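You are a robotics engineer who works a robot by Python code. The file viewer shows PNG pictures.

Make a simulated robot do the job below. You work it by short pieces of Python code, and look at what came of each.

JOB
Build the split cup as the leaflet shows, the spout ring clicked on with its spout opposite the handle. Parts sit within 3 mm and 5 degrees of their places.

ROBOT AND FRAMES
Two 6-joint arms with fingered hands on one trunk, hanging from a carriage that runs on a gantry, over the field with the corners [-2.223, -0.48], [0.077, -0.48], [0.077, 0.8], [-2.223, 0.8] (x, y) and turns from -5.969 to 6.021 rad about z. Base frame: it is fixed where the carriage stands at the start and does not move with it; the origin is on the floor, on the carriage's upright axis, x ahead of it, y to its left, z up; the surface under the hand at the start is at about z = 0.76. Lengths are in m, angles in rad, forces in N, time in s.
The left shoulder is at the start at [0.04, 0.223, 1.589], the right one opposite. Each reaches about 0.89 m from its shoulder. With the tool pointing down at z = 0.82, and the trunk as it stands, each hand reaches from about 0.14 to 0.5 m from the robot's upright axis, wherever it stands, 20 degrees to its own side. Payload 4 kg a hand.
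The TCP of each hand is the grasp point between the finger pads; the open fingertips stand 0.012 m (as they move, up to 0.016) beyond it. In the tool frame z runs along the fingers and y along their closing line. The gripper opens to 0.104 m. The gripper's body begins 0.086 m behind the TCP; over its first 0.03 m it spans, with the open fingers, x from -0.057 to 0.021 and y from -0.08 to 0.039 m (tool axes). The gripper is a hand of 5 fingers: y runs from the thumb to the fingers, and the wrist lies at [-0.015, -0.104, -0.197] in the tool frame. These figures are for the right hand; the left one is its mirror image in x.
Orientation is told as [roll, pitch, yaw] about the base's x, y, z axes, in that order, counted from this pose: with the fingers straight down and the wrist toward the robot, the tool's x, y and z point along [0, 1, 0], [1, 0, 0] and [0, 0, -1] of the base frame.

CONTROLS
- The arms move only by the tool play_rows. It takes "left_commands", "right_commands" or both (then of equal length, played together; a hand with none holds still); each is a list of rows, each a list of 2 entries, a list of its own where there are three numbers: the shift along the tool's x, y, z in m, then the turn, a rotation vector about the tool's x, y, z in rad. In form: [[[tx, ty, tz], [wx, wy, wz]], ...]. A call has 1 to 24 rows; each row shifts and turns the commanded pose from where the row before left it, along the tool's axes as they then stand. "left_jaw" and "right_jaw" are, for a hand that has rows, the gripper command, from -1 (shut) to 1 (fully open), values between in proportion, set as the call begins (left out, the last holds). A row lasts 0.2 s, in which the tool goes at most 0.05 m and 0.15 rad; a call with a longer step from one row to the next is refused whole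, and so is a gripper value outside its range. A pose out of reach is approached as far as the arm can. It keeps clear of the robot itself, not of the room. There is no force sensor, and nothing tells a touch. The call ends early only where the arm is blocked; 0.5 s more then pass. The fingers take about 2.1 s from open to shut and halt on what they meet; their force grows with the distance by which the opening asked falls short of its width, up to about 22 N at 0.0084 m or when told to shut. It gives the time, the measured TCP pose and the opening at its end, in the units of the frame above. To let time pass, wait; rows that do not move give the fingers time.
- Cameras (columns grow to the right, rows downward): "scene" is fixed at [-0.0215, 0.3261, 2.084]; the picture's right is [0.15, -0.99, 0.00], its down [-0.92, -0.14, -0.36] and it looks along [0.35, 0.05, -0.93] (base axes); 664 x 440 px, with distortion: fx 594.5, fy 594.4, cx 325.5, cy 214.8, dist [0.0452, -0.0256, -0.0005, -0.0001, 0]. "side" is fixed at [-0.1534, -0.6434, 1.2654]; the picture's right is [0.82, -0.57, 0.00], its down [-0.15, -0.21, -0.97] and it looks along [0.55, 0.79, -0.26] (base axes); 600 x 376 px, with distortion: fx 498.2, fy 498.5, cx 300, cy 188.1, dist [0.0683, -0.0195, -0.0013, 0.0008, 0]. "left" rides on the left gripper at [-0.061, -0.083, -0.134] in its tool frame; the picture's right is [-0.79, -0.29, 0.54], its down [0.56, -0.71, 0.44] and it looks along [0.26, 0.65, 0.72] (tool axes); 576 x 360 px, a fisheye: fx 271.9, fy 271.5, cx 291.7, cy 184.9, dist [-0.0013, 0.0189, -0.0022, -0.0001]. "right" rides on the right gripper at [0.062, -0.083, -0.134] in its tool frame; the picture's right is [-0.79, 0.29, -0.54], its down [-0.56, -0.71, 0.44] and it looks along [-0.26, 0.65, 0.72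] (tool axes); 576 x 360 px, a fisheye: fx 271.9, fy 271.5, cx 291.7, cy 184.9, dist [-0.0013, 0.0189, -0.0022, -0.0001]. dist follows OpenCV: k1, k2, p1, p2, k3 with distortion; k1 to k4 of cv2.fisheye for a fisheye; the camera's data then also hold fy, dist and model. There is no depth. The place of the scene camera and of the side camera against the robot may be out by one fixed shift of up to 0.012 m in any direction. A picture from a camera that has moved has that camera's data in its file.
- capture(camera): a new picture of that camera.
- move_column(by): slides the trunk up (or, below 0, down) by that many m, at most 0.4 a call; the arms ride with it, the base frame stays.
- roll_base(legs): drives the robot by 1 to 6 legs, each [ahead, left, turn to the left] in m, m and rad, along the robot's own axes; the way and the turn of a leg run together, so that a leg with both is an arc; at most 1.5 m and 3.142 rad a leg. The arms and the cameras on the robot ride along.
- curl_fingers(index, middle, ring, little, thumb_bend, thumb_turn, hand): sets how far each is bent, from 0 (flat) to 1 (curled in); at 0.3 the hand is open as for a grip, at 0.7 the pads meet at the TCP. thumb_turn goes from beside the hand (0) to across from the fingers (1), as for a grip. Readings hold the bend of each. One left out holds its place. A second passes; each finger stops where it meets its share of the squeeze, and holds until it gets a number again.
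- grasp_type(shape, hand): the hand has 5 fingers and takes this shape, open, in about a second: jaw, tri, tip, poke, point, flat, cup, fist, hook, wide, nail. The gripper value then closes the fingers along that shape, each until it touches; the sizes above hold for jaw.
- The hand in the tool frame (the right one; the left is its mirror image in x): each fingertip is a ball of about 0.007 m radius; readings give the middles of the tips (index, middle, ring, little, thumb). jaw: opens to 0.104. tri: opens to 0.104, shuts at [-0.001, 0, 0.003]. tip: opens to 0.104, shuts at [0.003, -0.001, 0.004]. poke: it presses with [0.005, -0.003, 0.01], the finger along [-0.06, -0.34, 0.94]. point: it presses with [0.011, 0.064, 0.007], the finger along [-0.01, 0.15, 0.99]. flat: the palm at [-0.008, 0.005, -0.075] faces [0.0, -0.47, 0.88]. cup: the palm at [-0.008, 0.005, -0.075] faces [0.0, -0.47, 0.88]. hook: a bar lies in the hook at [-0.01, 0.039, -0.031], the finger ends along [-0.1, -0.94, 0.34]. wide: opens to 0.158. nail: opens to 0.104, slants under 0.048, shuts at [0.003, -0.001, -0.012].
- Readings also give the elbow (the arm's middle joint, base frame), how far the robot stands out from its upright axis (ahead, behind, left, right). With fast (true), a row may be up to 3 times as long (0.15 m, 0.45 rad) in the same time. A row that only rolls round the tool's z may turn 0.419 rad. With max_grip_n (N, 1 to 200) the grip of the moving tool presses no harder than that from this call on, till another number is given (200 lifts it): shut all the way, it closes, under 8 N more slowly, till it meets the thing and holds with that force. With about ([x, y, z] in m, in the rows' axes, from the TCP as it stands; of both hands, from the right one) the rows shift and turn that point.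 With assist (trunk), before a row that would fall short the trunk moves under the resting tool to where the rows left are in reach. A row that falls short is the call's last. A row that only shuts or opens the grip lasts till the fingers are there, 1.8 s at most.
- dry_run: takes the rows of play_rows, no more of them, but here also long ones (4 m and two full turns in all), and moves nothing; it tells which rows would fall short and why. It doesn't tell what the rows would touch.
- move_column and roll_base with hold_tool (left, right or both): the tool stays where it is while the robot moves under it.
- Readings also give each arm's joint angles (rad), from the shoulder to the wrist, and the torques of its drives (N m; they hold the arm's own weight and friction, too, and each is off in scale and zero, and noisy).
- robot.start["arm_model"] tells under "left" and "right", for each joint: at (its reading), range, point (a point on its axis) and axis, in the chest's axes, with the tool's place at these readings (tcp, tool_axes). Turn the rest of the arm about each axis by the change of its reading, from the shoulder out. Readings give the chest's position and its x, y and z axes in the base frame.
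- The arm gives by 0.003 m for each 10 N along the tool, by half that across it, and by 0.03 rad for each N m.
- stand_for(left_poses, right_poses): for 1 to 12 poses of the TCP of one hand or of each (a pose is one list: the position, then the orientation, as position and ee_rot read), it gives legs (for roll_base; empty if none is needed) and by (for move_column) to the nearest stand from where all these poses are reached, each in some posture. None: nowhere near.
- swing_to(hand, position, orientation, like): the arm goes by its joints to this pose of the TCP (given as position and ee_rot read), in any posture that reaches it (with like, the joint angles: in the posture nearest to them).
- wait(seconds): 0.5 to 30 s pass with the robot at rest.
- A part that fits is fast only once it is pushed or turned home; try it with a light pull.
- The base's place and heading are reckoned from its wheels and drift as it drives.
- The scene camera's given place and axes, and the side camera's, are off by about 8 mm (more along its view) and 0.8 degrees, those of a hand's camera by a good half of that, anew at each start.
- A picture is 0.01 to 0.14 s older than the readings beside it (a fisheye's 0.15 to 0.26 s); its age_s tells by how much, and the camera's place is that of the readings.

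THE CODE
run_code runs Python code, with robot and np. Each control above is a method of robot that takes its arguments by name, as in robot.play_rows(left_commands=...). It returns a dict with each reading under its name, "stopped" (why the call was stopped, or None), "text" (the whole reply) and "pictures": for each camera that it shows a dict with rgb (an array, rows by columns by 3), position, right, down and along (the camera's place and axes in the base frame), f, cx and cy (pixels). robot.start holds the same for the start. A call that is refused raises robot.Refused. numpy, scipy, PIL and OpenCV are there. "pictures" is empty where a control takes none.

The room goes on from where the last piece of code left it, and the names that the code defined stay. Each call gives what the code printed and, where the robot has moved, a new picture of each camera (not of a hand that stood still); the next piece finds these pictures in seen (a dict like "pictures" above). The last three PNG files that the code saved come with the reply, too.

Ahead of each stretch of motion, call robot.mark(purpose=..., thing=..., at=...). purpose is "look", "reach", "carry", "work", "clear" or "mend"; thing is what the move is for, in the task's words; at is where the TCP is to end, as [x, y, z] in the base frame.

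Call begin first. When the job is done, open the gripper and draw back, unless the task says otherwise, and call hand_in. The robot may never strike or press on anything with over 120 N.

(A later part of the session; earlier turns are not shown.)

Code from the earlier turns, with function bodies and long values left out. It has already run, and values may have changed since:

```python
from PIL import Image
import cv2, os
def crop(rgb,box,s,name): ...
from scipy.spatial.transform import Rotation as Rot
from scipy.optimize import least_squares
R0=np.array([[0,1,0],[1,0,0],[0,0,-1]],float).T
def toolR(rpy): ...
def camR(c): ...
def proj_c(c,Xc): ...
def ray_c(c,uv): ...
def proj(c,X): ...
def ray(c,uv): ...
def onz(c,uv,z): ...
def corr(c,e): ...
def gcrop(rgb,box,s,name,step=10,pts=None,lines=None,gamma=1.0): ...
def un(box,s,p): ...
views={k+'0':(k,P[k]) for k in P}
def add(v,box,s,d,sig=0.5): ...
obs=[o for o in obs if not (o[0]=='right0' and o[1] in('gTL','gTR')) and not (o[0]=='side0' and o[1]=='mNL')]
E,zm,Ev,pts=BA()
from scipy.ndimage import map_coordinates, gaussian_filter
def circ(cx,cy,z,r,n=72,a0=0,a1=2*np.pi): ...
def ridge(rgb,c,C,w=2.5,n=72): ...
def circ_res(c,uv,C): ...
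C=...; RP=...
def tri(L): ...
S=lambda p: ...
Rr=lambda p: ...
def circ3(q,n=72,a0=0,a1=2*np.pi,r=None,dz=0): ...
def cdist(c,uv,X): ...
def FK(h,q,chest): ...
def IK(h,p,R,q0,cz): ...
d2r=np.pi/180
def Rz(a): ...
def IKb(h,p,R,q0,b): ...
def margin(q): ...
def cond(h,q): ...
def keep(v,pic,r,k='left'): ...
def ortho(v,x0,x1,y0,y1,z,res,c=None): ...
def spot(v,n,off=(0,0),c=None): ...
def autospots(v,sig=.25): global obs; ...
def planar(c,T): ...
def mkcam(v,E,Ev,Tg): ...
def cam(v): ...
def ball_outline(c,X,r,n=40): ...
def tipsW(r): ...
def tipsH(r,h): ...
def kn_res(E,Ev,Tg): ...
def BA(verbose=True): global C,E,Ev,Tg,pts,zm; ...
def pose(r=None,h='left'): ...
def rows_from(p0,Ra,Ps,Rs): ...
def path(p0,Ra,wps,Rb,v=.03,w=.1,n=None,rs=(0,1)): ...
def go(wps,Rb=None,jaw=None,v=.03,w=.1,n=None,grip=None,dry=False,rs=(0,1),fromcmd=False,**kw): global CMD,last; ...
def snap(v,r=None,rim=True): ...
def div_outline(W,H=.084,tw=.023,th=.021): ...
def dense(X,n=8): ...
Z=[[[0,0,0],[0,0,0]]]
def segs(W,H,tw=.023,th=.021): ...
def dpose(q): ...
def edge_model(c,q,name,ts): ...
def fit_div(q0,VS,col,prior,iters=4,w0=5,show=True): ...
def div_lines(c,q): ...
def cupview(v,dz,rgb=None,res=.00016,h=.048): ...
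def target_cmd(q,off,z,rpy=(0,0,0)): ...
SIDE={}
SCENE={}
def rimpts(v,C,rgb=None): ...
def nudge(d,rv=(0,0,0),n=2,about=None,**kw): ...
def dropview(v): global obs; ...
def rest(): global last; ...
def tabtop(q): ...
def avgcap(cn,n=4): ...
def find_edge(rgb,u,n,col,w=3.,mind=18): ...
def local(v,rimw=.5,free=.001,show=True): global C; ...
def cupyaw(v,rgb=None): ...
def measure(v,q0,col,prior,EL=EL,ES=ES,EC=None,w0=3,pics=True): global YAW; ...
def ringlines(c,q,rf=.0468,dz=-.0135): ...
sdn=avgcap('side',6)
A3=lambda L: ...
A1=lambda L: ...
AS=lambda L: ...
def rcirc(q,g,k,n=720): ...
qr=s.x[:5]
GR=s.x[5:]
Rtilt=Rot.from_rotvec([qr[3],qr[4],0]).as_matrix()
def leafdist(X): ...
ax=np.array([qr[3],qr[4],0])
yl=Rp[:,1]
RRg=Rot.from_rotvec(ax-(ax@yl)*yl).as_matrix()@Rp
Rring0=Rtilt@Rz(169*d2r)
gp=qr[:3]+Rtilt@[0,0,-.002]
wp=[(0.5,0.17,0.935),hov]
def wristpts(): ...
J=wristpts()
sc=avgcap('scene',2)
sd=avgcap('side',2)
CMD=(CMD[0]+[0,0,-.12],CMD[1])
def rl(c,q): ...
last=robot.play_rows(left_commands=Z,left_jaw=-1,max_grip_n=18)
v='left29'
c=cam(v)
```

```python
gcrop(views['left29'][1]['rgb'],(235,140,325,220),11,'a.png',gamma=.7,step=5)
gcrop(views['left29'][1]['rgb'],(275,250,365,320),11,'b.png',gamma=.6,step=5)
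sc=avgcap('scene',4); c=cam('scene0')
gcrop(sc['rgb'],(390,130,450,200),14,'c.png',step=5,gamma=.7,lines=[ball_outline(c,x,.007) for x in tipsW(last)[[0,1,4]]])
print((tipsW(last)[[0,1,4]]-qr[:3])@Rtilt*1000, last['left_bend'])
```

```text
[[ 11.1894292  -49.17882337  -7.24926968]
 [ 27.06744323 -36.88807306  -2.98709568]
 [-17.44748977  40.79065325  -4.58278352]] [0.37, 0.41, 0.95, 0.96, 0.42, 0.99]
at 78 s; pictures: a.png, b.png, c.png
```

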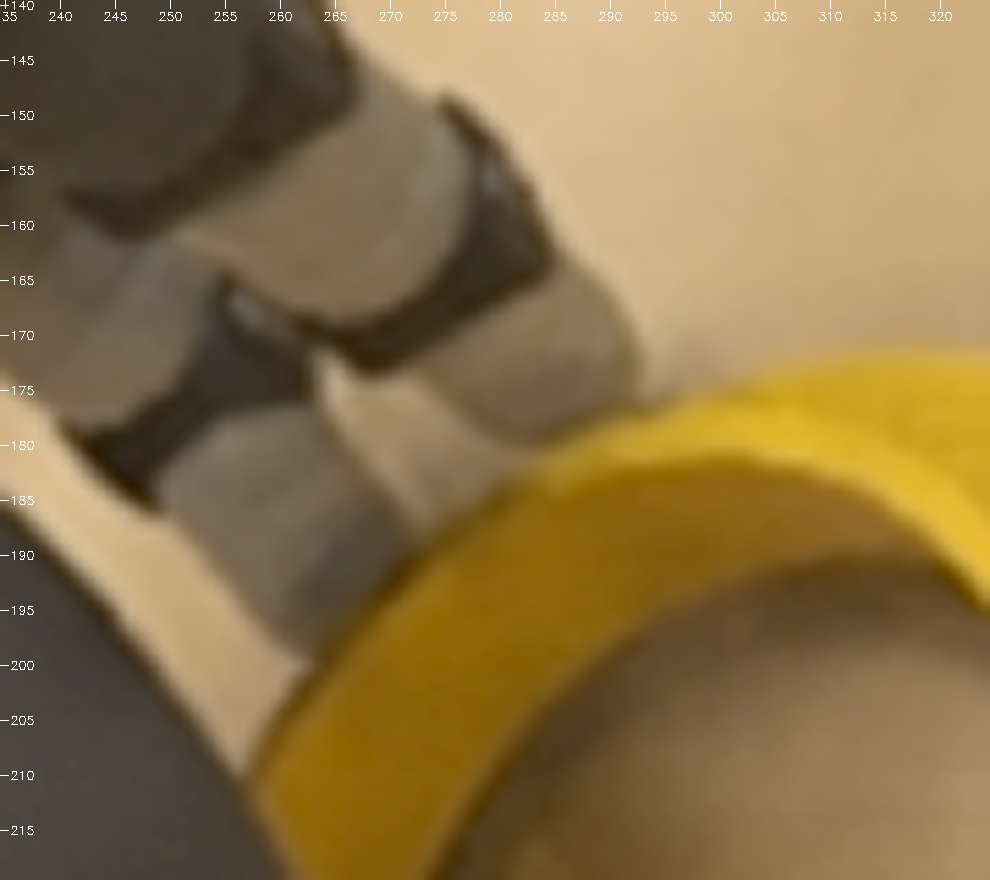

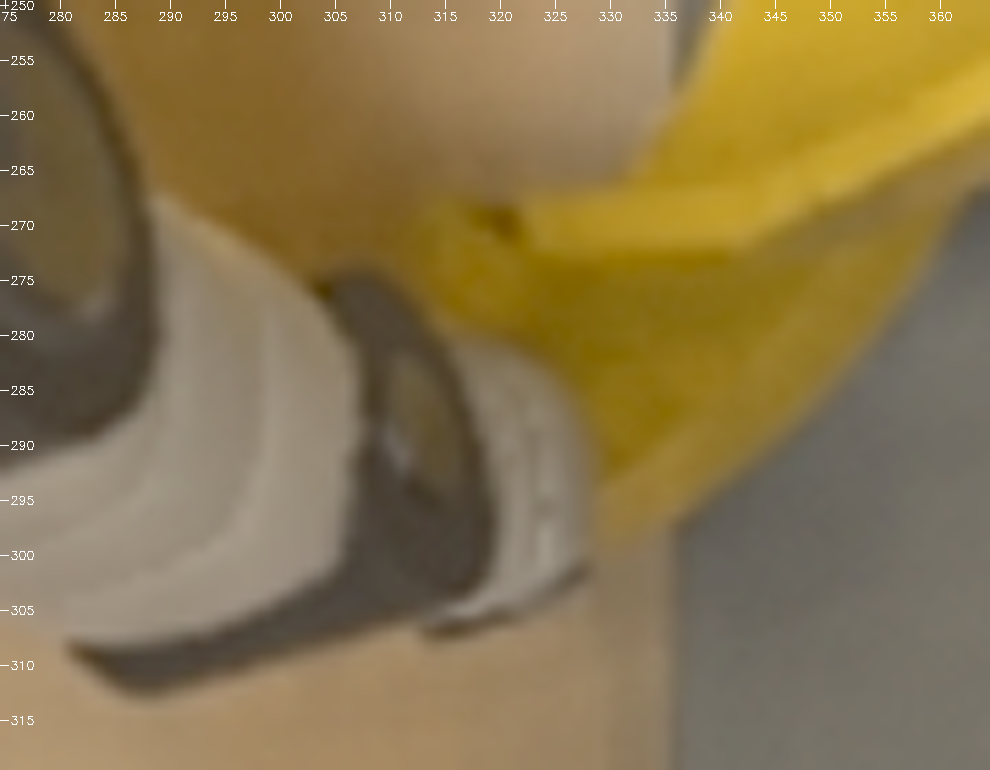

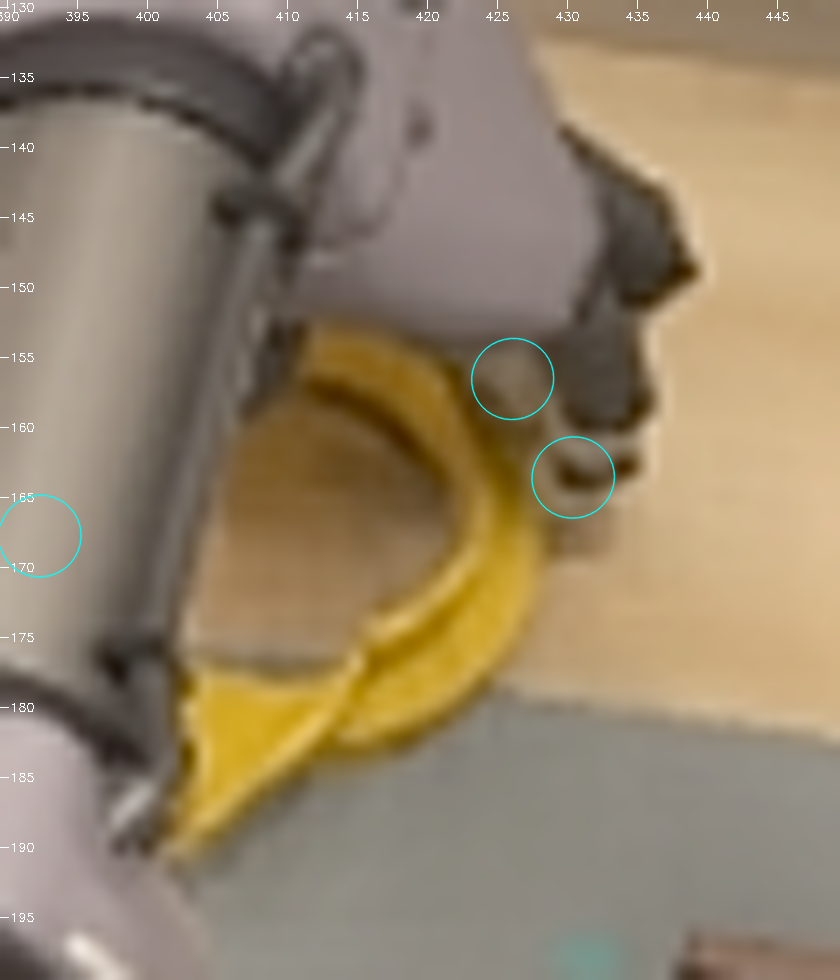

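```python
robot.mark(purpose='mend',thing='spout ring',at=(CMD[0]+[0,0,.0035]).tolist())
last=robot.play_rows(left_commands=Z,left_jaw=.7); print(last['left_width'])
Rn=Rot.from_rotvec(.35*(ax@yl)*yl).as_matrix()@CMD[1]
go([CMD[0]+[0,.0008,.0036]],Rn,fromcmd=True,n=2)
last=robot.play_rows(left_commands=Z,left_jaw=-1,max_grip_n=18); print(last['time_s'],last['left_position'],last['left_ee_rot'],last['left_width'],last['left_fingertips'],last['left_joint torques'])
rest(); print(last['left_fingertips'])
v='left30'; keep(v,avgcap('left',2),last); print(autospots(v)); local(v)
c=cam(v); gcrop(views[v][1]['rgb'],(230,140,420,335),5,'a.png',lines=rl(c,qr)+[ball_outline(c,x,.007) for x in tipsW(last)[[0,1,4]]],gamma=.8)
print((tipsW(last)[[0,1,4]]-qr[:3])@Rtilt*1000)
```

```text
0.0891
t 80.1 stop None pos [0.6467, 0.2297, 0.7912] rot [-0.037, 0.058, -1.154] w 0.0888 chest z 1.3691 err mm [-1.1 -1.   1.3]
81.6 [0.6469, 0.2298, 0.7912] [-0.037, 0.058, -1.154] 0.0672 [[-0.0091, 0.0395, 0.0042], [0.0103, 0.0401, 0.0041], [0.0256, -0.0074, -0.057], [0.0421, -0.0087, -0.0629], [0.0005, -0.0408, 0.0018]] [17.69, 8.1, 0.12, 7.58, -0.1, 0.17, -0.03]
rest [0.6469, 0.2298, 0.7912] [-0.037, 0.058, -1.154] 0.0653
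[[-0.0086, 0.0392, 0.0039], [0.0103, 0.0401, 0.0041], [0.0261, -0.0061, -0.062], [0.042, -0.0085, -0.0669], [0.0011, -0.0412, 0.0027]]
['m1', 'm2', 'm3', 'm4', 'm5', 'm6', 'm7', 'm8', 'm9', 'm10', 'm11']
left30 Ev [-1.5  1.8 -0.2  2.7  0.2 -0.2] cup shift [0. 0.] C [0.3987 0.1257 0.8578 0.0415] res 0.85
[[  6.04788354 -38.59371792  -3.26152282]
 [ 23.6242158  -31.7239485   -1.86911034]
 [-18.03213654  38.7070952   -1.15749701]]
at 82 s; pictures: scene, left, side, a.png
```

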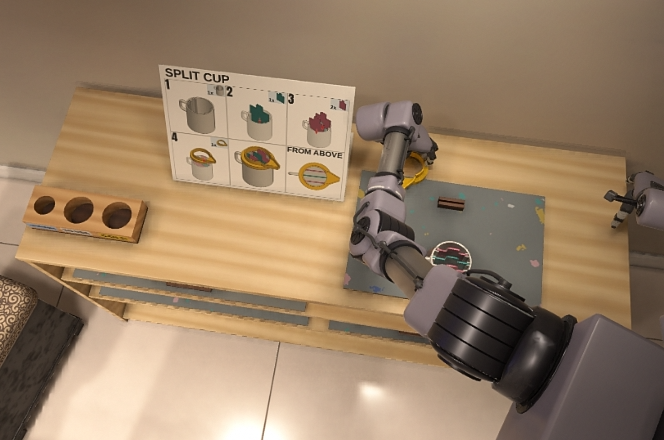

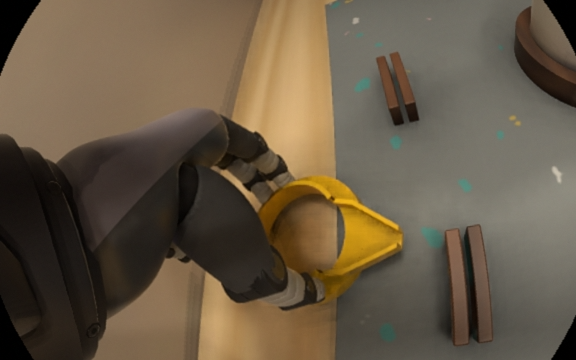

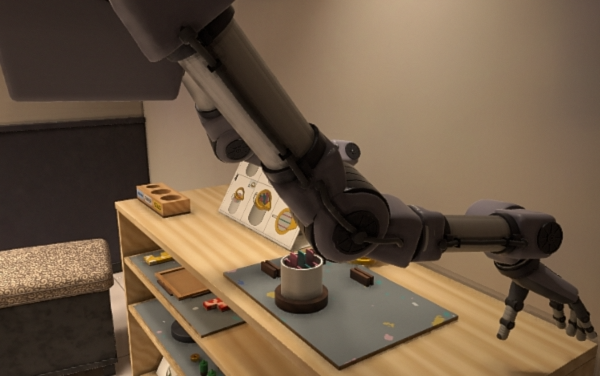

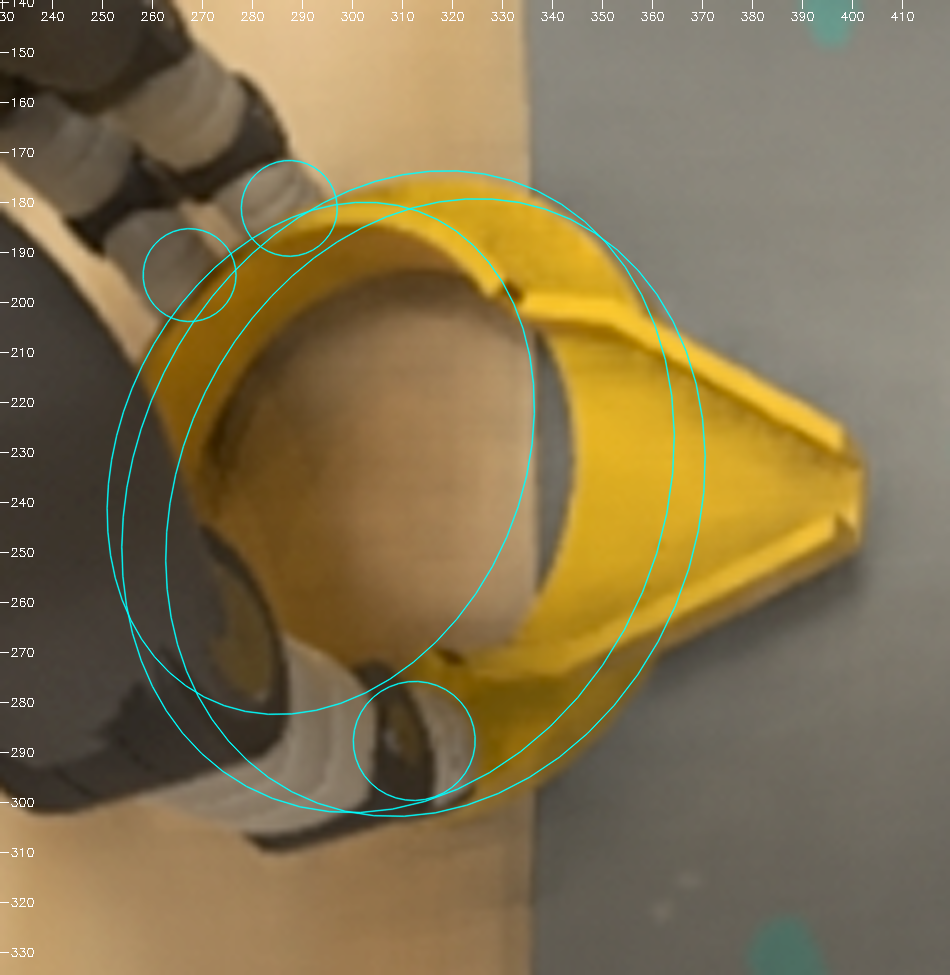

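```python
robot.mark(purpose='carry',thing='spout ring',at=[C[0],C[1],0.90])
last=robot.move_column(by=0.12); print(last['stopped'],last['left_position'],last['left_ee_rot'],last['left_width'],last['left_fingertips'],last['chest position'])
CMD=(CMD[0]+[0,0,.12],CMD[1])
v='left31'; keep(v,avgcap('left',2),last); print(autospots(v)); local(v)
SIDE[v]=avgcap('side',3)
Image.fromarray(np.hstack([gcrop(views[u][1]['rgb'],(245,160,415,320),4,None,gamma=.8) for u in('left30','left31')])).save('a.png')
gcrop(SIDE[v]['rgb'],(325,165,400,235),13,'b.png',gamma=.7,step=5)
```

```text
None [0.6473, 0.2291, 0.9111] [-0.037, 0.058, -1.154] 0.0653 [[-0.0086, 0.0392, 0.0039], [0.0093, 0.0392, 0.0041], [0.0273, -0.0047, -0.066], [0.0432, -0.0068, -0.0717], [-0.0002, -0.0413, 0.0028]] [0.025, -0.0253, 1.4885]
['m1', 'm2', 'm3', 'm4', 'm5', 'm6', 'm7', 'm8', 'm9', 'm10', 'm11', 'm12']
left31 Ev [-0.8  0.1  0.5  0.1 -1.6 -0.5] cup shift [0. 0.] C [0.3987 0.1257 0.8578 0.0415] res 0.45
at 84 s; pictures: scene, right, left, side, a.png, b.png
```

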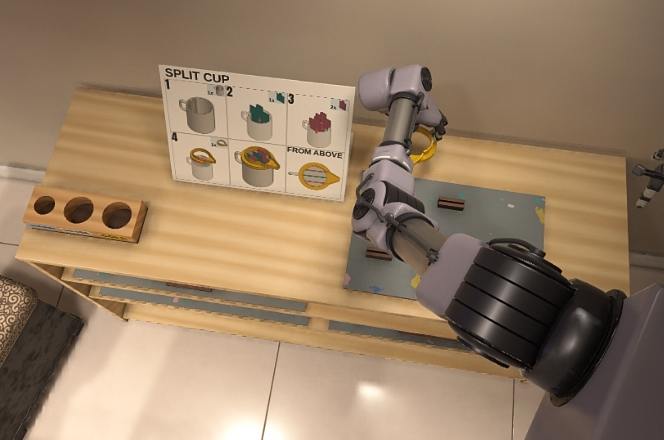

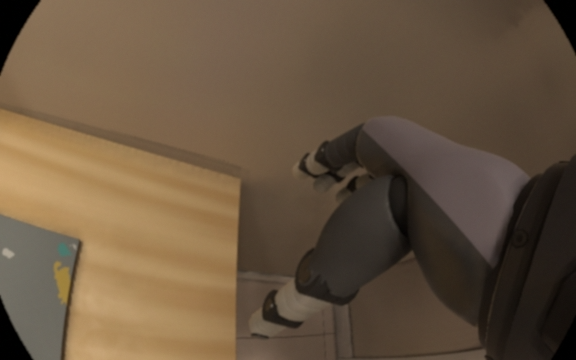

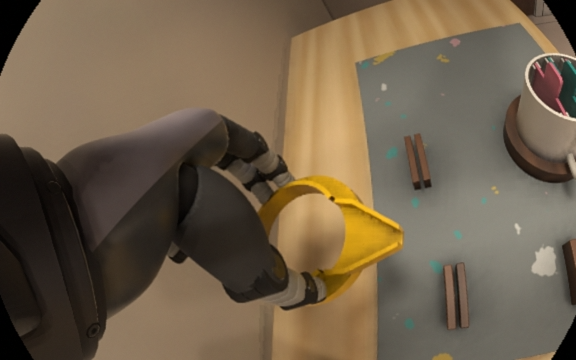

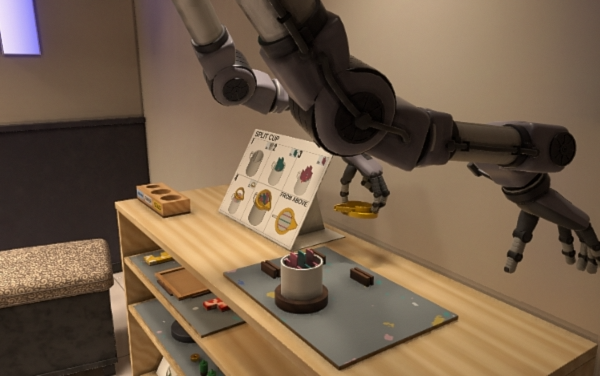

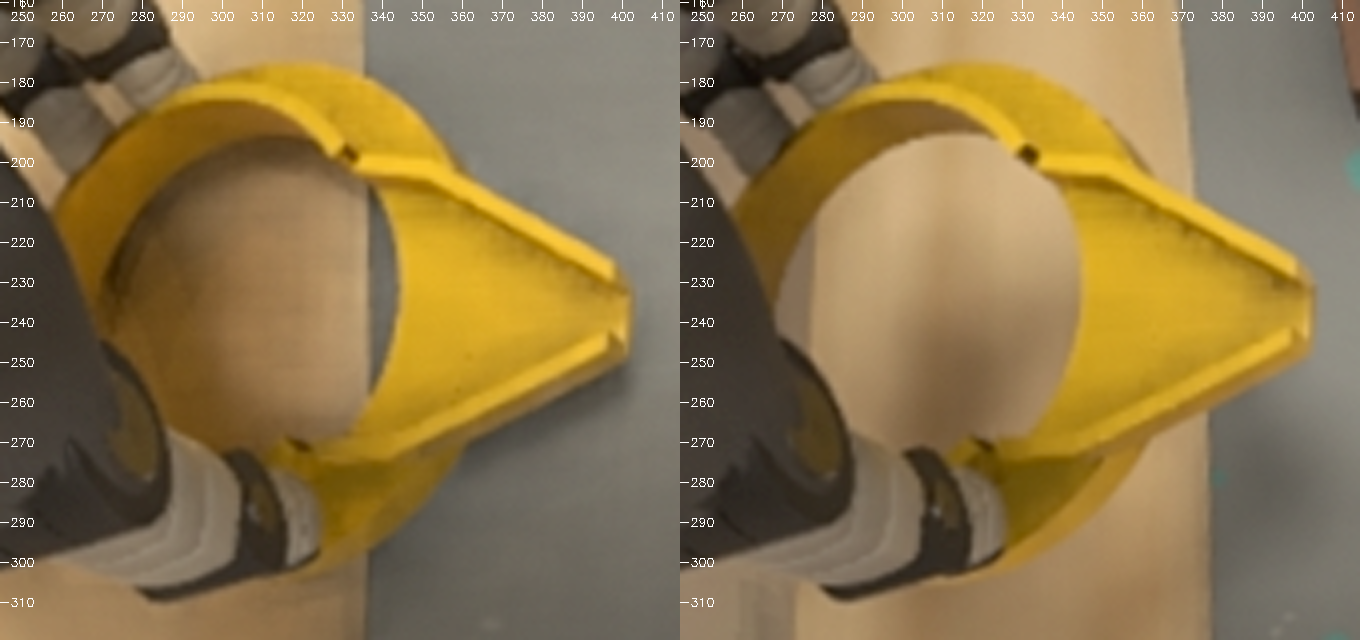

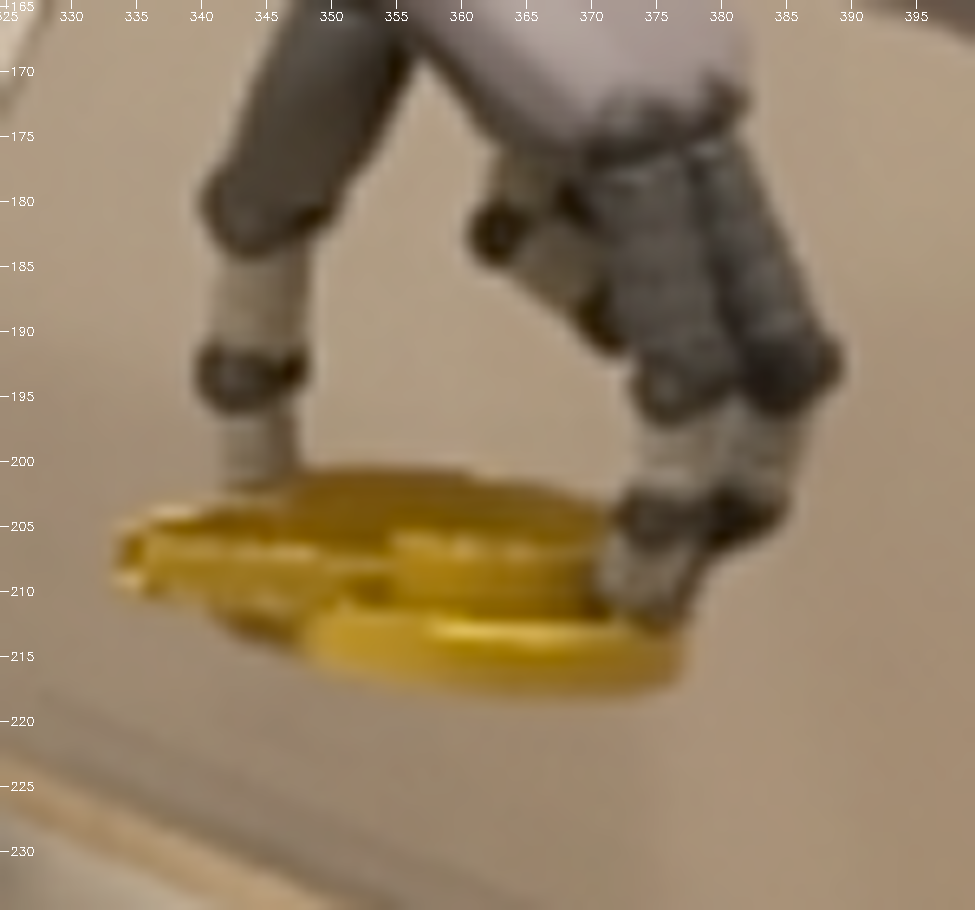

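```python
# ring frame: origin = middle of the collar's top, x toward the spout. g=[ri,ro,rf,zf,zs,zu, tipx,tipy,tipz, wsx,wsy,wsz]
def RC(g,k,a):
    r,z={'co':(g[1],0),'f':(g[2],g[3]),'s':(g[2],g[4]),'ci':(g[0],0),'fi':(g[0],g[3]),'ui':(g[0],g[5])}[k]
    return np.c_[r*np.cos(a),r*np.sin(a),np.full(len(a),z)]
def rproj(c,pR,L): return proj(c,pR[0]+L@pR[1].T)
def ring_edges(c,rgb,pR,g,w=2.5,n=120,hole=True):
    a=np.linspace(-np.pi,np.pi,n,endpoint=False); im=rgb.astype(float); out=[]
    poly={k:rproj(c,pR,RC(g,k,a)).astype(np.float32) for k in('co','f','s','ci','fi','ui')}
    gap=abs(a)<43*d2r; L=RC(g,'ci',a); L[gap,0]+=.03; poly['ci']=rproj(c,pR,L).astype(np.float32)
    s=np.arange(-w-2.5,w+2.51,.1)
    for grp,sg in((('co','f','s'),1),(('ci','fi','ui'),-1)):
        if sg<0 and not hole: continue
        for k in grp:
            L=RC(g,k,a); u=rproj(c,pR,L); t=rproj(c,pR,RC(g,k,a+1e-3))-u; t/=np.linalg.norm(t,axis=1)[:,None]; nn=np.c_[t[:,1],-t[:,0]]
            nn*=(sg*np.sign((nn*(u-u.mean(0))).sum(1)))[:,None]
            for i in range(n):
                if k in('co','ci') and abs(a[i])<50*d2r: continue
                if k=='f' and abs(a[i])<36*d2r: continue
                if k=='s' and abs(a[i])<30*d2r and c['model']=='fisheye': continue
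                if any(sg*cv2.pointPolygonTest(poly[j],tuple(map(float,u[i])),True)>-.3 for j in grp if j!=k): continue
                v=np.stack([map_coordinates(im[...,q],[u[i,1]+s*nn[i,1],u[i,0]+s*nn[i,0]],order=1) for q in range(3)],1)
                y=v[:,2]/(v[:,0]+v[:,1]+20); yi=y[:12].mean(); yo=y[-12:].mean()
                if yi>.17 or yo<.22 or yo-yi<.1: continue
                kk=np.where(y<(yi+yo)/2)[0][-1]
                if kk<24 or kk>len(s)-26: continue
                A=v[kk-24:kk-16].mean(0); B=v[kk+17:kk+25].mean(0); Yw=np.array([.3,.59,.11]); dY=(B-A)@Yw
                f=((v[kk-16:kk+17]-A)@Yw/dY) if abs(dY)>22 else (v[kk-16:kk+17,2]-A[2])/(B[2]-A[2])
                cr=np.where((f[:-1]<.5)&(f[1:]>=.5))[0]
                if len(cr)!=1: continue
                j=cr[0]; out.append((k,a[i],u[i]+nn[i]*(s[kk-16+j]+.1*(.5-f[j])/(f[j+1]-f[j])),nn[i],1. if abs(dY)>22 else .6))
    return out
def ring_res(c,pR,g,ED):
    if not ED: return np.zeros(0)
    L=np.concatenate([RC(g,e[0],np.array([e[1]])) for e in ED]); u=rproj(c,pR,L)
    return ((np.array([e[2] for e in ED])-u)*np.array([e[3] for e in ED])).sum(1)
def feat(g): return {'tR':[g[6],g[7],g[8]],'tL':[g[6],-g[7],g[8]],'wR':[g[9],g[10],g[11]],'wL':[g[9],-g[10],g[11]]}
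U27=lambda p:un((322,215),9,p); U28=lambda p:un((230,140),5,p)
FP={'left27':dict(tR=U27((925,432)),tL=U27((917,520)),wR=U27((608,287)),wL=U27((562,655))),'left28':dict(tR=U28((890,483)),tL=U28((890,558)),wR=U28((612,366)),wL=U28((570,686))),
 'left30':dict(tR=U28((840,440)),tL=U28((835,524)),wR=U28((524,301)),wL=U28((466,665))),'left3':dict(tR=A3([(590,868)])[0],wR=A3([(640,452)])[0],wL=A3([(252,662)])[0]),'left1':dict(tR=A1([(655,848)])[0],tL=A1([(585,905)])[0])}
FP['left31']={k:np.array(p)+[.2,-.2] for k,p in FP['left30'].items()}
def PR(x,R): return x[:3],Rot.from_rotvec(x[3:6]).as_matrix()@R
def tocam(c,pR): M=camR(c); return M.T@(pR[0]-c['position']),M.T@pR[1]
def fromcam(c,pR): M=camR(c); return c['position']+M@pR[0],M@pR[1]
g=np.array([.0335,.0361,.0463,-.0147,-.0249,-.0174,.0699,.0052,-.005,.027,.023,-.005])
VA=[(v,cam(v),views[v][1]['rgb']) for v in('left1','left2','left3','left19','left27','left28','right0','scene0')]+[('sideA',cam('side0'),sdn['rgb'])]
c30,c31,cs=cam('left30'),cam('left31'),cam('side0')
x=np.r_[qr[:3],0,0,0,qr[:3]+[-.0005,.0015,0],0,0,0,g,np.zeros(6)]
def allv(x):
    A=PR(x[:6],Rring0); B=PR(x[6:12],Rring0); B31=fromcam(corr(c31,x[24:30]),tocam(c30,B))
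    return [(v,c,rgb,A) for v,c,rgb in VA]+[('left30',c30,views['left30'][1]['rgb'],B),('left31',corr(c31,x[24:30]),views['left31'][1]['rgb'],B31),('side31',cs,SIDE['left31']['rgb'],B31)]
for it in range(3):
    ED={v:ring_edges(c,rgb,pR,x[12:24],w=3 if it==0 else 2) for v,c,rgb,pR in allv(x)}
    def f(x):
        r=[]; g=x[12:24]
        for v,c,rgb,pR in allv(x):
            if ED[v]: r.append(ring_res(c,pR,g,ED[v])*np.array([e[4] for e in ED[v]])/.6)
            for k,p in FP.get(v,{}).items(): r.append((rproj(c,pR,np.array([feat(g)[k]]))[0]-p)/.5)
        r.append(x[24:30]/np.array([.0003]*3+[.001]*3)); r.append([(x[8]-x[2])/.0006,(x[9]-x[3])/.015,(x[10]-x[4])/.015,(g[1]-g[0]-.0026)/.0005])
        return np.concatenate(r)
    s=least_squares(f,x,loss='soft_l1',x_scale=np.r_[[.001]*3+[.02]*3+[.001]*3+[.02]*3+[.001]*18],max_nfev=15); x=s.x
sdv=np.sqrt(np.diag(np.linalg.pinv(s.jac.T@s.jac)))
g=x[12:24]; print('A',x[:3].round(4),(x[3:6]/d2r).round(2),'B',x[6:9].round(4),(x[9:12]/d2r).round(2),'sdB',(sdv[6:9]*1000).round(2),(sdv[9:12]/d2r).round(2)); print('g',(g*1000).round(1))
for v,c,rgb,pR in allv(x): r=ring_res(c,pR,g,ED[v]); print(v,len(r),np.round([np.median(r),r.std()],2) if len(r) else '')
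INH=tocam(c30,PR(x[6:12],Rring0))
def rl2(c,pR,ks=('co','ci','f','s')): a=np.linspace(-np.pi,np.pi,90); return [rproj(c,pR,RC(g,k,a)) for k in ks]
V=allv(x); v,c,rgb,pR=V[-2]; gcrop(rgb,(245,160,415,320),6,'a.png',lines=rl2(c,pR),pts=[e[2] for e in ED[v]]+list(rproj(c,pR,np.array(list(feat(g).values())))),gamma=.8)
v,c,rgb,pR=V[-1]; gcrop(rgb,(325,185,395,230),14,'b.png',lines=rl2(c,pR),pts=[e[2] for e in ED[v]],gamma=.8)
```

```text
A [0.6498 0.2289 0.7879] [0.06 0.9  0.48] B [0.6491 0.2316 0.7911] [-1.   -1.    0.47] sdB [0.19 0.18 0.43] [0.29 0.29 0.23]
g [ 33.8  34.8  46.1 -13.5 -24.9 -20.   70.    4.6  -5.2  27.8  22.7  -5.4]
left1 183 [-0.21  0.93]
left2 202 [0.06 0.85]
left3 201 [0.17 0.8 ]
left19 197 [-0.    0.58]
left27 204 [0.05 0.76]
left28 92 [0.45 0.97]
right0 196 [0.   1.09]
scene0 185 [-0.01  0.74]
sideA 153 [0.04 0.9 ]
left30 87 [0.16 0.81]
left31 126 [-0.38  0.73]
side31 123 [-0.13  0.61]
at 84 s; pictures: a.png, b.png
```

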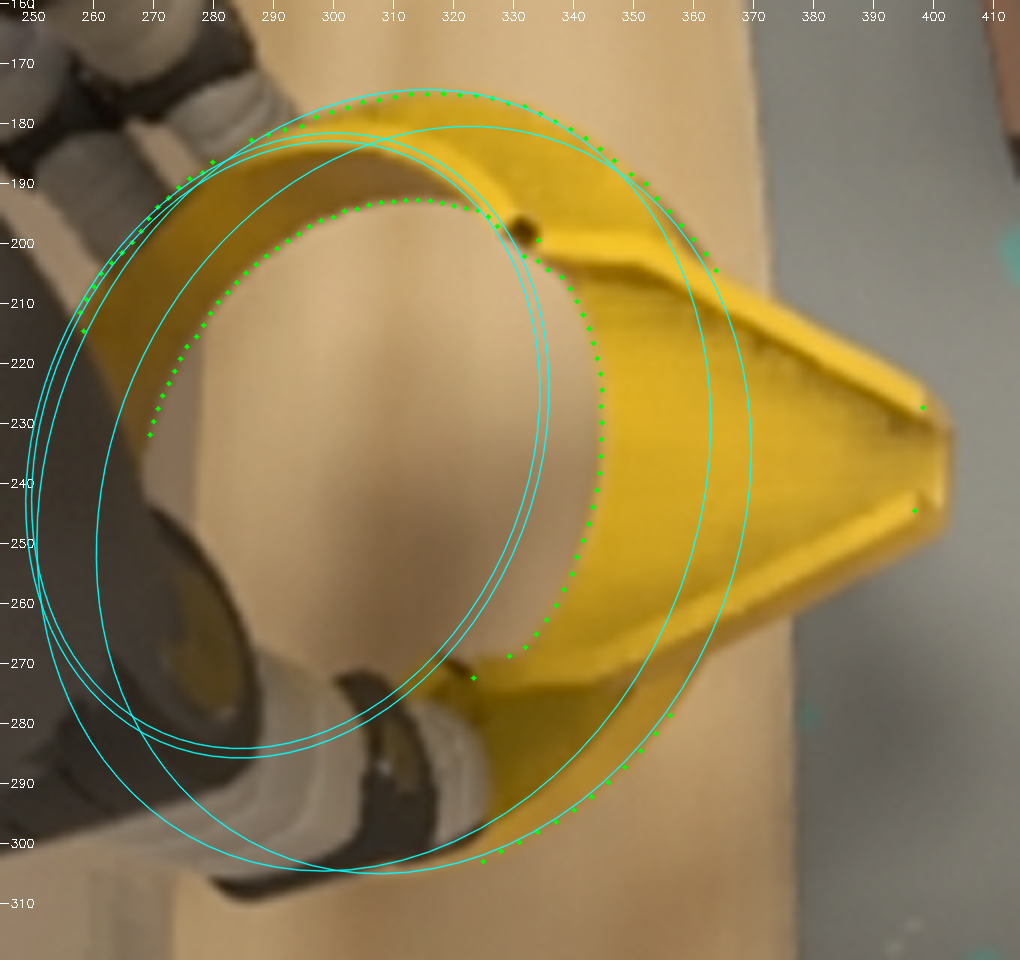

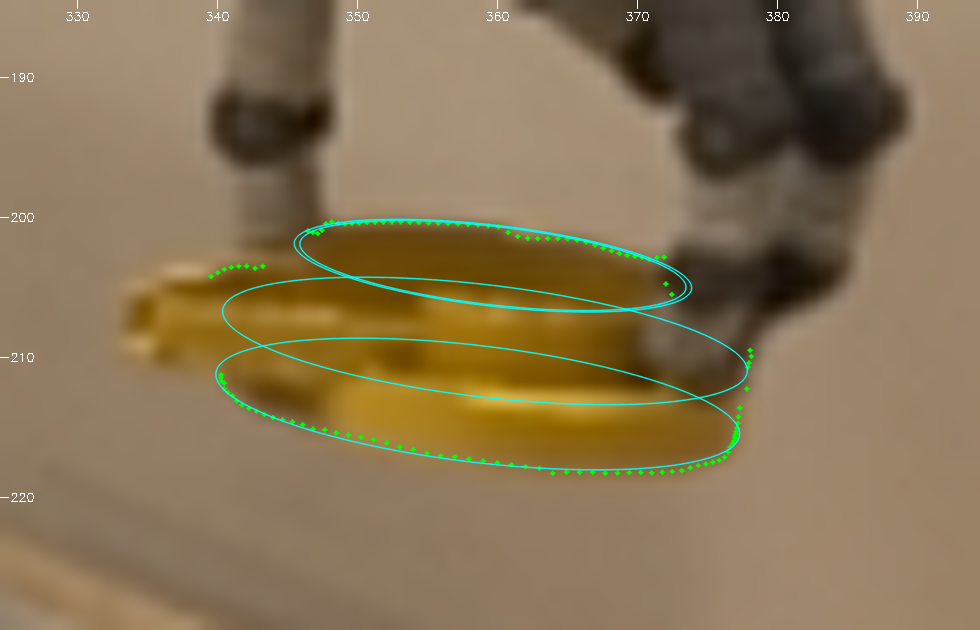

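```python
YAW=-3.0*d2r
B31=fromcam(cam('left31'),INH); print(B31[0],Rot.from_matrix(B31[1]).as_euler('xyz')/d2r,CMD[0])
def ring_cmd(pR,z,off=(0,0)):
    pt=np.array([C[0]+off[0],C[1]+off[1],z]); D=Rz(YAW-np.pi/2)@pR[1].T
    return pt+D@(CMD[0]-pR[0]),D@CMD[1]
pt,Rt=ring_cmd(B31,C[2]+.025+.006); print(pt,Rot.from_matrix(Rt@R0.T).as_euler('xyz')/d2r)
wp=[(0.53,0.18,0.928),(pt[0],pt[1],0.917),pt]
go(wp,Rt,fromcmd=True,n=24,rs=(0,.88),dry=True)
Ps,Rs=path(CMD[0],CMD[1],wp,Rt,n=24,rs=(0,.88)); print(max(np.linalg.norm(r[1]) for r in rows_from(*CMD,Ps,Rs)))
robot.mark(purpose='carry',thing='spout ring',at=pt.tolist())
go(wp,Rt,fromcmd=True,n=24,rs=(0,.88)); rest(); print(last['left_fingertips'],last['left_joint torques'])
v='left32'; keep(v,avgcap('left',3),last); print(autospots(v)); local(v); SIDE[v]=avgcap('side',4); SCENE[v]=avgcap('scene',4)
B=fromcam(cam(v),INH); print((B[0]-C[:3])*1000,Rot.from_matrix(B[1]).as_euler('xyz')/d2r)
gcrop(views[v][1]['rgb'],(240,160,420,330),6,'a.png',gamma=.8,lines=[proj(cam(v),circ(*C))])
gcrop(SIDE[v]['rgb'],(265,225,345,295),13,'b.png',gamma=.8,step=5)
```

```text
[0.64967161 0.23060904 0.91111896] [  2.05821588  -6.31410203 169.3092452 ] [0.6478499  0.2306576  0.90991152]
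[0.39881627 0.12404364 0.88738055] [ 3.93166735  1.3562844  31.69525698]
left hand would fall short: row 18, 19, 20 (row 18: the arm would meet the robot's body; short by 0.006 m and 0.052 rad; another posture of the arm reaches the last pose; with assist the robot looks for a place from which the rows are in reach)
left fingertips at the last pose, as now bent (base frame): [[0.436, 0.136, 0.883], [0.426, 0.153, 0.885], [0.384, 0.141, 0.957], [0.374, 0.153, 0.963], [0.363, 0.102, 0.887]]
0.10484004184194534
t 88.2 stop None pos [0.4136, 0.129, 0.9229] rot [0.059, 0.034, 0.368] w 0.0652 chest z 1.4886 err mm [14.8  5.  35.5]
rest [0.4136, 0.129, 0.923] [0.06, 0.032, 0.368] 0.0652
[[-0.0086, 0.0392, 0.0039], [0.0093, 0.0392, 0.0041], [0.0273, -0.0047, -0.066], [0.0432, -0.0068, -0.0717], [-0.0001, -0.0409, 0.0035]] [2.22, -0.93, -0.25, 9.16, -1.21, 0.37, -0.01]
['m6', 'm7', 'm8', 'm9', 'm10', 'm11', 'm12']
left32 Ev [ 0.1 -0.8 -0.6  2.8  1.  -0.7] cup shift [0. 0.] C [0.3987 0.1257 0.8578 0.0415] res 0.51
[14.92854528  4.66622263 64.92193901] [ 7.71866814e-02 -1.08203524e+00 -1.03703102e+02]
at 89 s; pictures: scene, left, side, a.png, b.png
```

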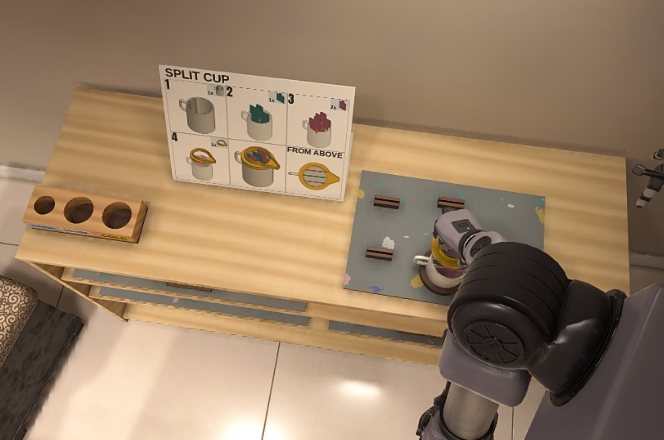

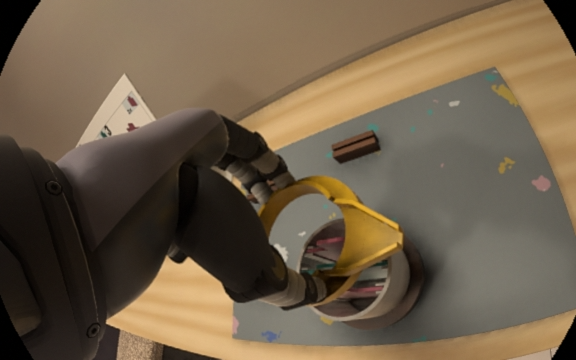

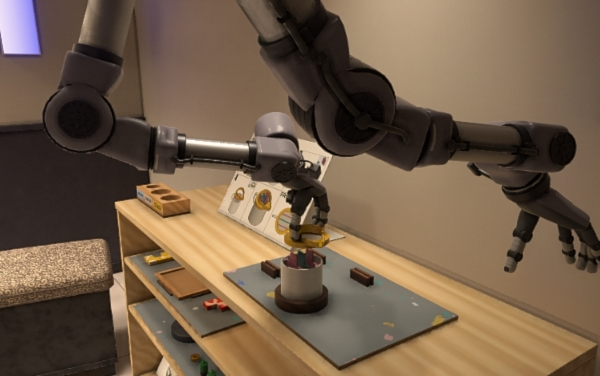

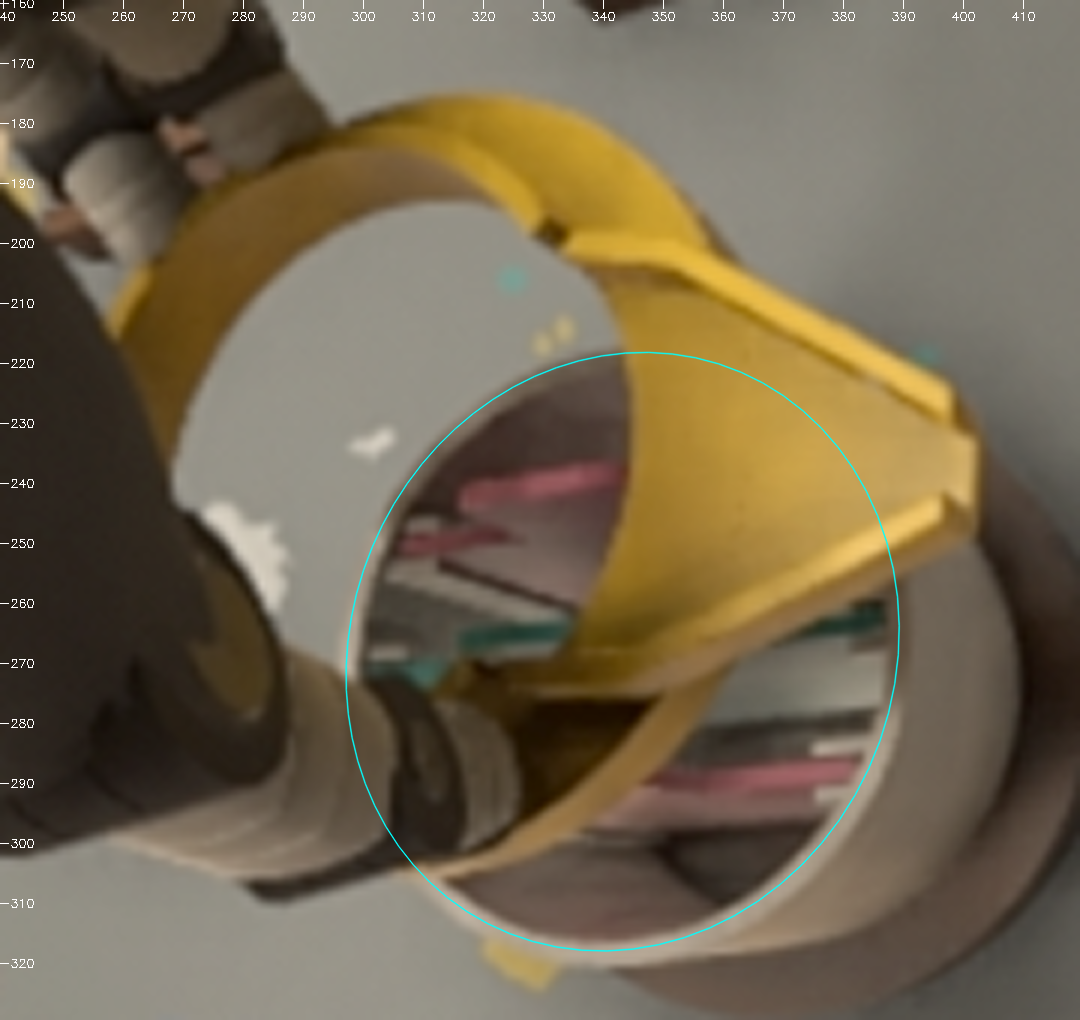

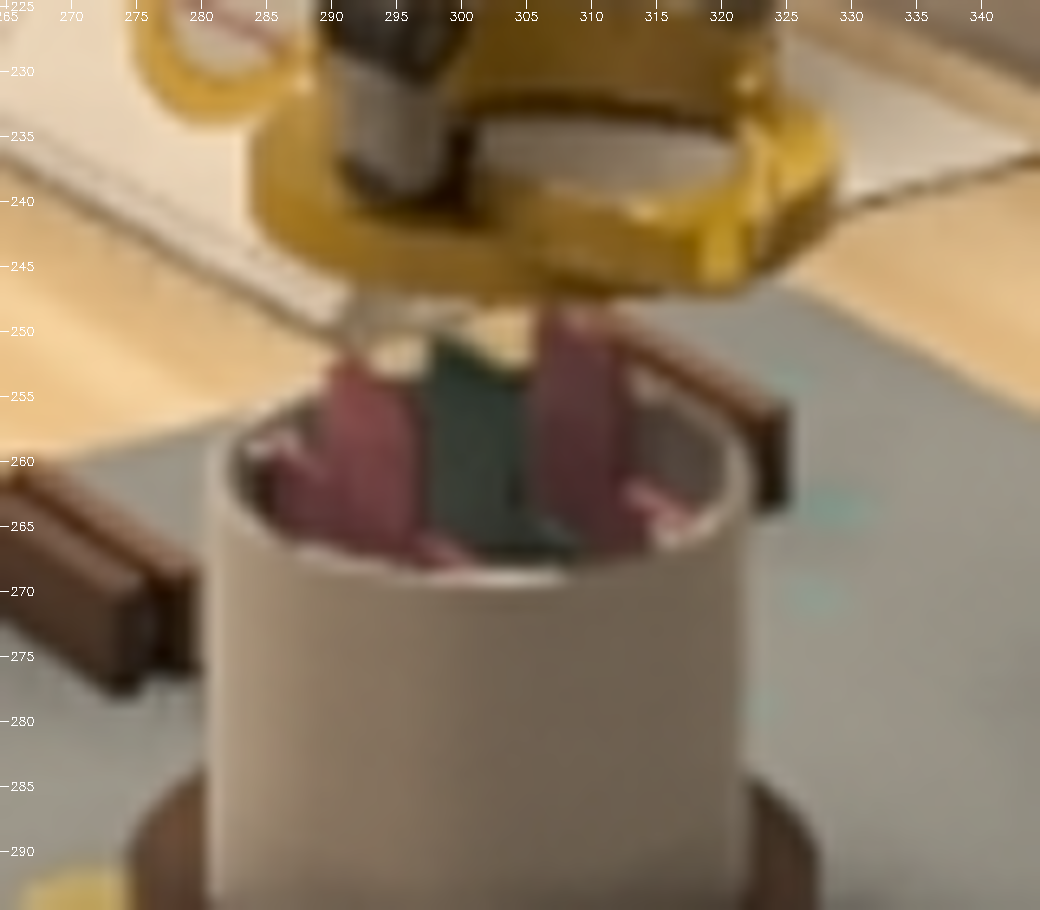

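```python
print(last['text']); q=np.array(last['left_joint angles']); b0=last['robot x, y, heading']
for da,dl,dh in[(0,0,0),(0,-.03,0),(0,-.05,0),(-.02,-.05,0),(-.03,-.04,0),(0,-.07,0)]:
    o=Rz(b0[2])@[da,dl,0]; out=[]
    for z in(.87,.92):
        qq,e,J=IKb('left',(pt[0],pt[1],z),Rt,q,(b0[0]+o[0],b0[1]+o[1],b0[2]+dh,1.489)); out.append((np.round(qq,2).tolist(),round(e,3)))
    print(da,dl,dh,out)
rpy=Rot.from_matrix(Rt@R0.T).as_euler('xyz').tolist()
print(robot.stand_for(left_poses=[[pt[0],pt[1],z]+rpy for z in(.865,.89,.925)])['text'])
```

```text
time_s: 88.7
left_position: [0.4136, 0.129, 0.923]
left_ee_rot: [0.06, 0.032, 0.368]
left_width: 0.0652
left_shape: tri
left_bend: [0.45, 0.45, 1.0, 1.0, 0.45, 1.0]
left_fingertips: [[-0.0086, 0.0392, 0.0039], [0.0093, 0.0392, 0.0041], [0.0273, -0.0047, -0.066], [0.0432, -0.0068, -0.0717], [-0.0001, -0.0409, 0.0035]]
left_joint angles: [-0.435, -0.188, 0.0, 1.862, -0.67, -1.018, 0.855]
left_joint torques: [2.22, -0.93, -0.25, 9.16, -1.21, 0.37, -0.01]
left_elbow: [0.0187, 0.1503, 1.1667]
right_position: [0.6035, -0.2567, 0.9394]
right_ee_rot: [0.0, 0.0, -0.386]
right_width: 0.1036
right_shape: jaw
right_bend: [0.3, 0.3, 0.3, 0.3, 0.3, 0.98]
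right_fingertips: [[0.0107, 0.0586, 0.0025], [-0.0104, 0.0586, 0.0035], [-0.0309, 0.059, -0.0003], [-0.0548, 0.0552, -0.0177], [-0.0002, -0.0585, 0.0023]]
right_joint angles: [0.531, -0.272, 0.0, 0.881, 2.761, 0.799, -2.901]
right_joint torques: [10.93, -8.07, -0.27, 6.12, 0.71, -0.86, -0.02]
right_elbow: [0.1929, -0.2319, 1.2151]
trunk travel left (down, up): [-0.662, 0.138]
robot x, y, heading: [0.0247, -0.0225, -0.389]
stands out: [0.698, 0.135, 0.35, 0.291]
chest position: [0.0251, -0.0253, 1.4886]
chest axes: [[0.9267, -0.3759, 0.0], [0.3759, 0.9267, 0.0], [0.0, 0.0, 1.0]]
0 0 0 [([-0.4, -0.21, 0.0, 1.62, -0.86, -0.98, 1.21], np.float64(0.0)), ([-0.43, -0.26, 0.0, 1.81, -0.83, -1.07, 1.06], np.float64(0.0))]
0 -0.03 0 [([-0.4, -0.13, 0.0, 1.64, -0.77, -0.99, 1.2], np.float64(0.0)), ([-0.42, -0.16, 0.0, 1.83, -0.73, -1.1, 1.06], np.float64(0.0))]
0 -0.05 0 [([-0.4, -0.07, 0.0, 1.65, -0.71, -1.0, 1.2], np.float64(0.0)), ([-0.42, -0.1, 0.0, 1.84, -0.67, -1.12, 1.07], np.float64(0.0))]
-0.02 -0.05 0 [([-0.34, -0.07, 0.0, 1.61, -0.7, -1.02, 1.19], np.float64(0.0)), ([-0.37, -0.09, 0.0, 1.8, -0.67, -1.14, 1.07], np.float64(0.0))]
-0.03 -0.04 0 [([-0.31, -0.1, 0.0, 1.59, -0.73, -1.02, 1.19], np.float64(0.0)), ([-0.34, -0.12, 0.0, 1.78, -0.69, -1.14, 1.06], np.float64(0.0))]
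0 -0.07 0 [([-0.4, -0.02, 0.0, 1.65, -0.65, -1.0, 1.2], np.float64(0.0)), ([-0.43, -0.03, 0.0, 1.84, -0.61, -1.13, 1.09], np.float64(0.0))]
legs: []
by: 0.0
at 89 s; pictures: scene, side
```

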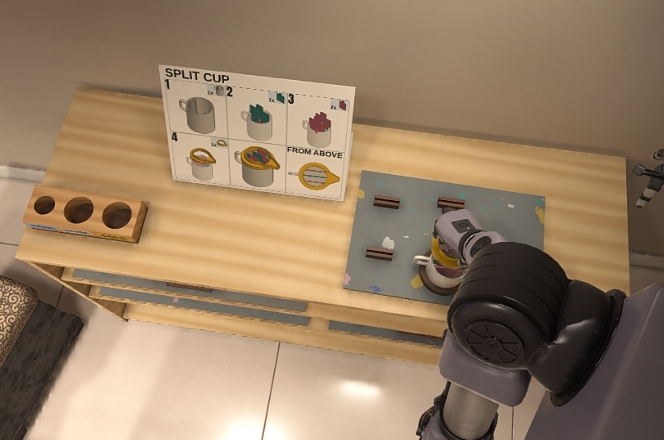

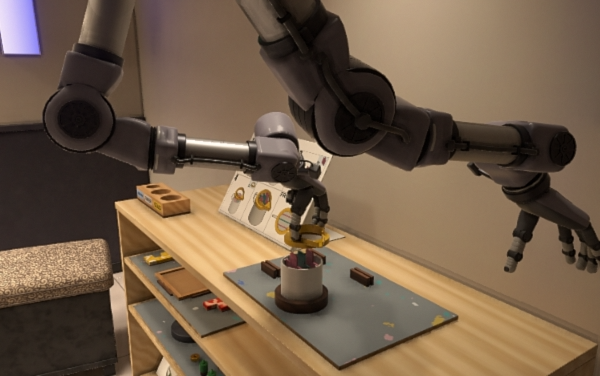

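```python
robot.mark(purpose='carry',thing='spout ring',at=pt.tolist())
last=robot.roll_base(legs=[[-0.01,-0.05,0.0]],hold_tool='left'); print(last['stopped'],last['left_position'],last['left_ee_rot'],last['left_joint angles'],last['robot x, y, heading'],last['left_width'])
rest()
def local2(v,sp=.002,sr=.004,cup=False):
    global C
    L=[o for o in obs if o[0]==v and o[1] in pts]; X=np.array([pts[o[1]] for o in L]); U=np.array([o[2] for o in L]); C0=C.copy()
    def f(x):
        c=corr(views[v][1],E['left']+x[:6]); r=[((proj(c,X)-U)/.15).ravel(),x[:6]/np.array([sp]*3+[sr]*3),x[6:]/(.0005 if cup else .00005)]
        if v in RP: r.append(circ_res(c,RP[v],C0+np.r_[x[6:],0,0])/.5)
        return np.concatenate(r)
    s=least_squares(f,np.zeros(8),loss='soft_l1',x_scale=.001); Ev[v]=s.x[:6]; C=C0+np.r_[s.x[6:],0,0]
    print(v,'Ev',np.round(s.x[:6]*1000,1),'world shift',np.round((cam(v)['position']-corr(views[v][1],E['left'])['position'])*1000,1),'cup shift',np.round(s.x[6:]*1000,2),'res',s.fun.std().round(2))
v='left33'; keep(v,avgcap('left',3),last); print(autospots(v)); RP[v]=rimpts(v,C); print(len(RP[v])); local2(v,cup=True); SIDE[v]=avgcap('side',4)
gcrop(views[v][1]['rgb'],(240,160,420,330),6,'a.png',gamma=.8,lines=[proj(cam(v),circ(*C))],pts=RP[v])
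```

```text
None [0.4136, 0.1317, 0.9238] [0.06, 0.033, 0.369] [-0.41, -0.009, 0.0, 1.859, -0.517, -1.065, 0.892] [0.0009, -0.0659, -0.387] 0.0653
rest [0.4134, 0.1315, 0.9238] [0.06, 0.033, 0.369] 0.0653
['m6', 'm7', 'm8', 'm9', 'm10', 'm11', 'm12']
23
left33 Ev [-0.2 -0.4  0.3  1.2  1.4  1.4] world shift [0.5 0.2 0. ] cup shift [-0.37 -0.06] res 0.3
at 91 s; pictures: scene, right, side, a.png
```

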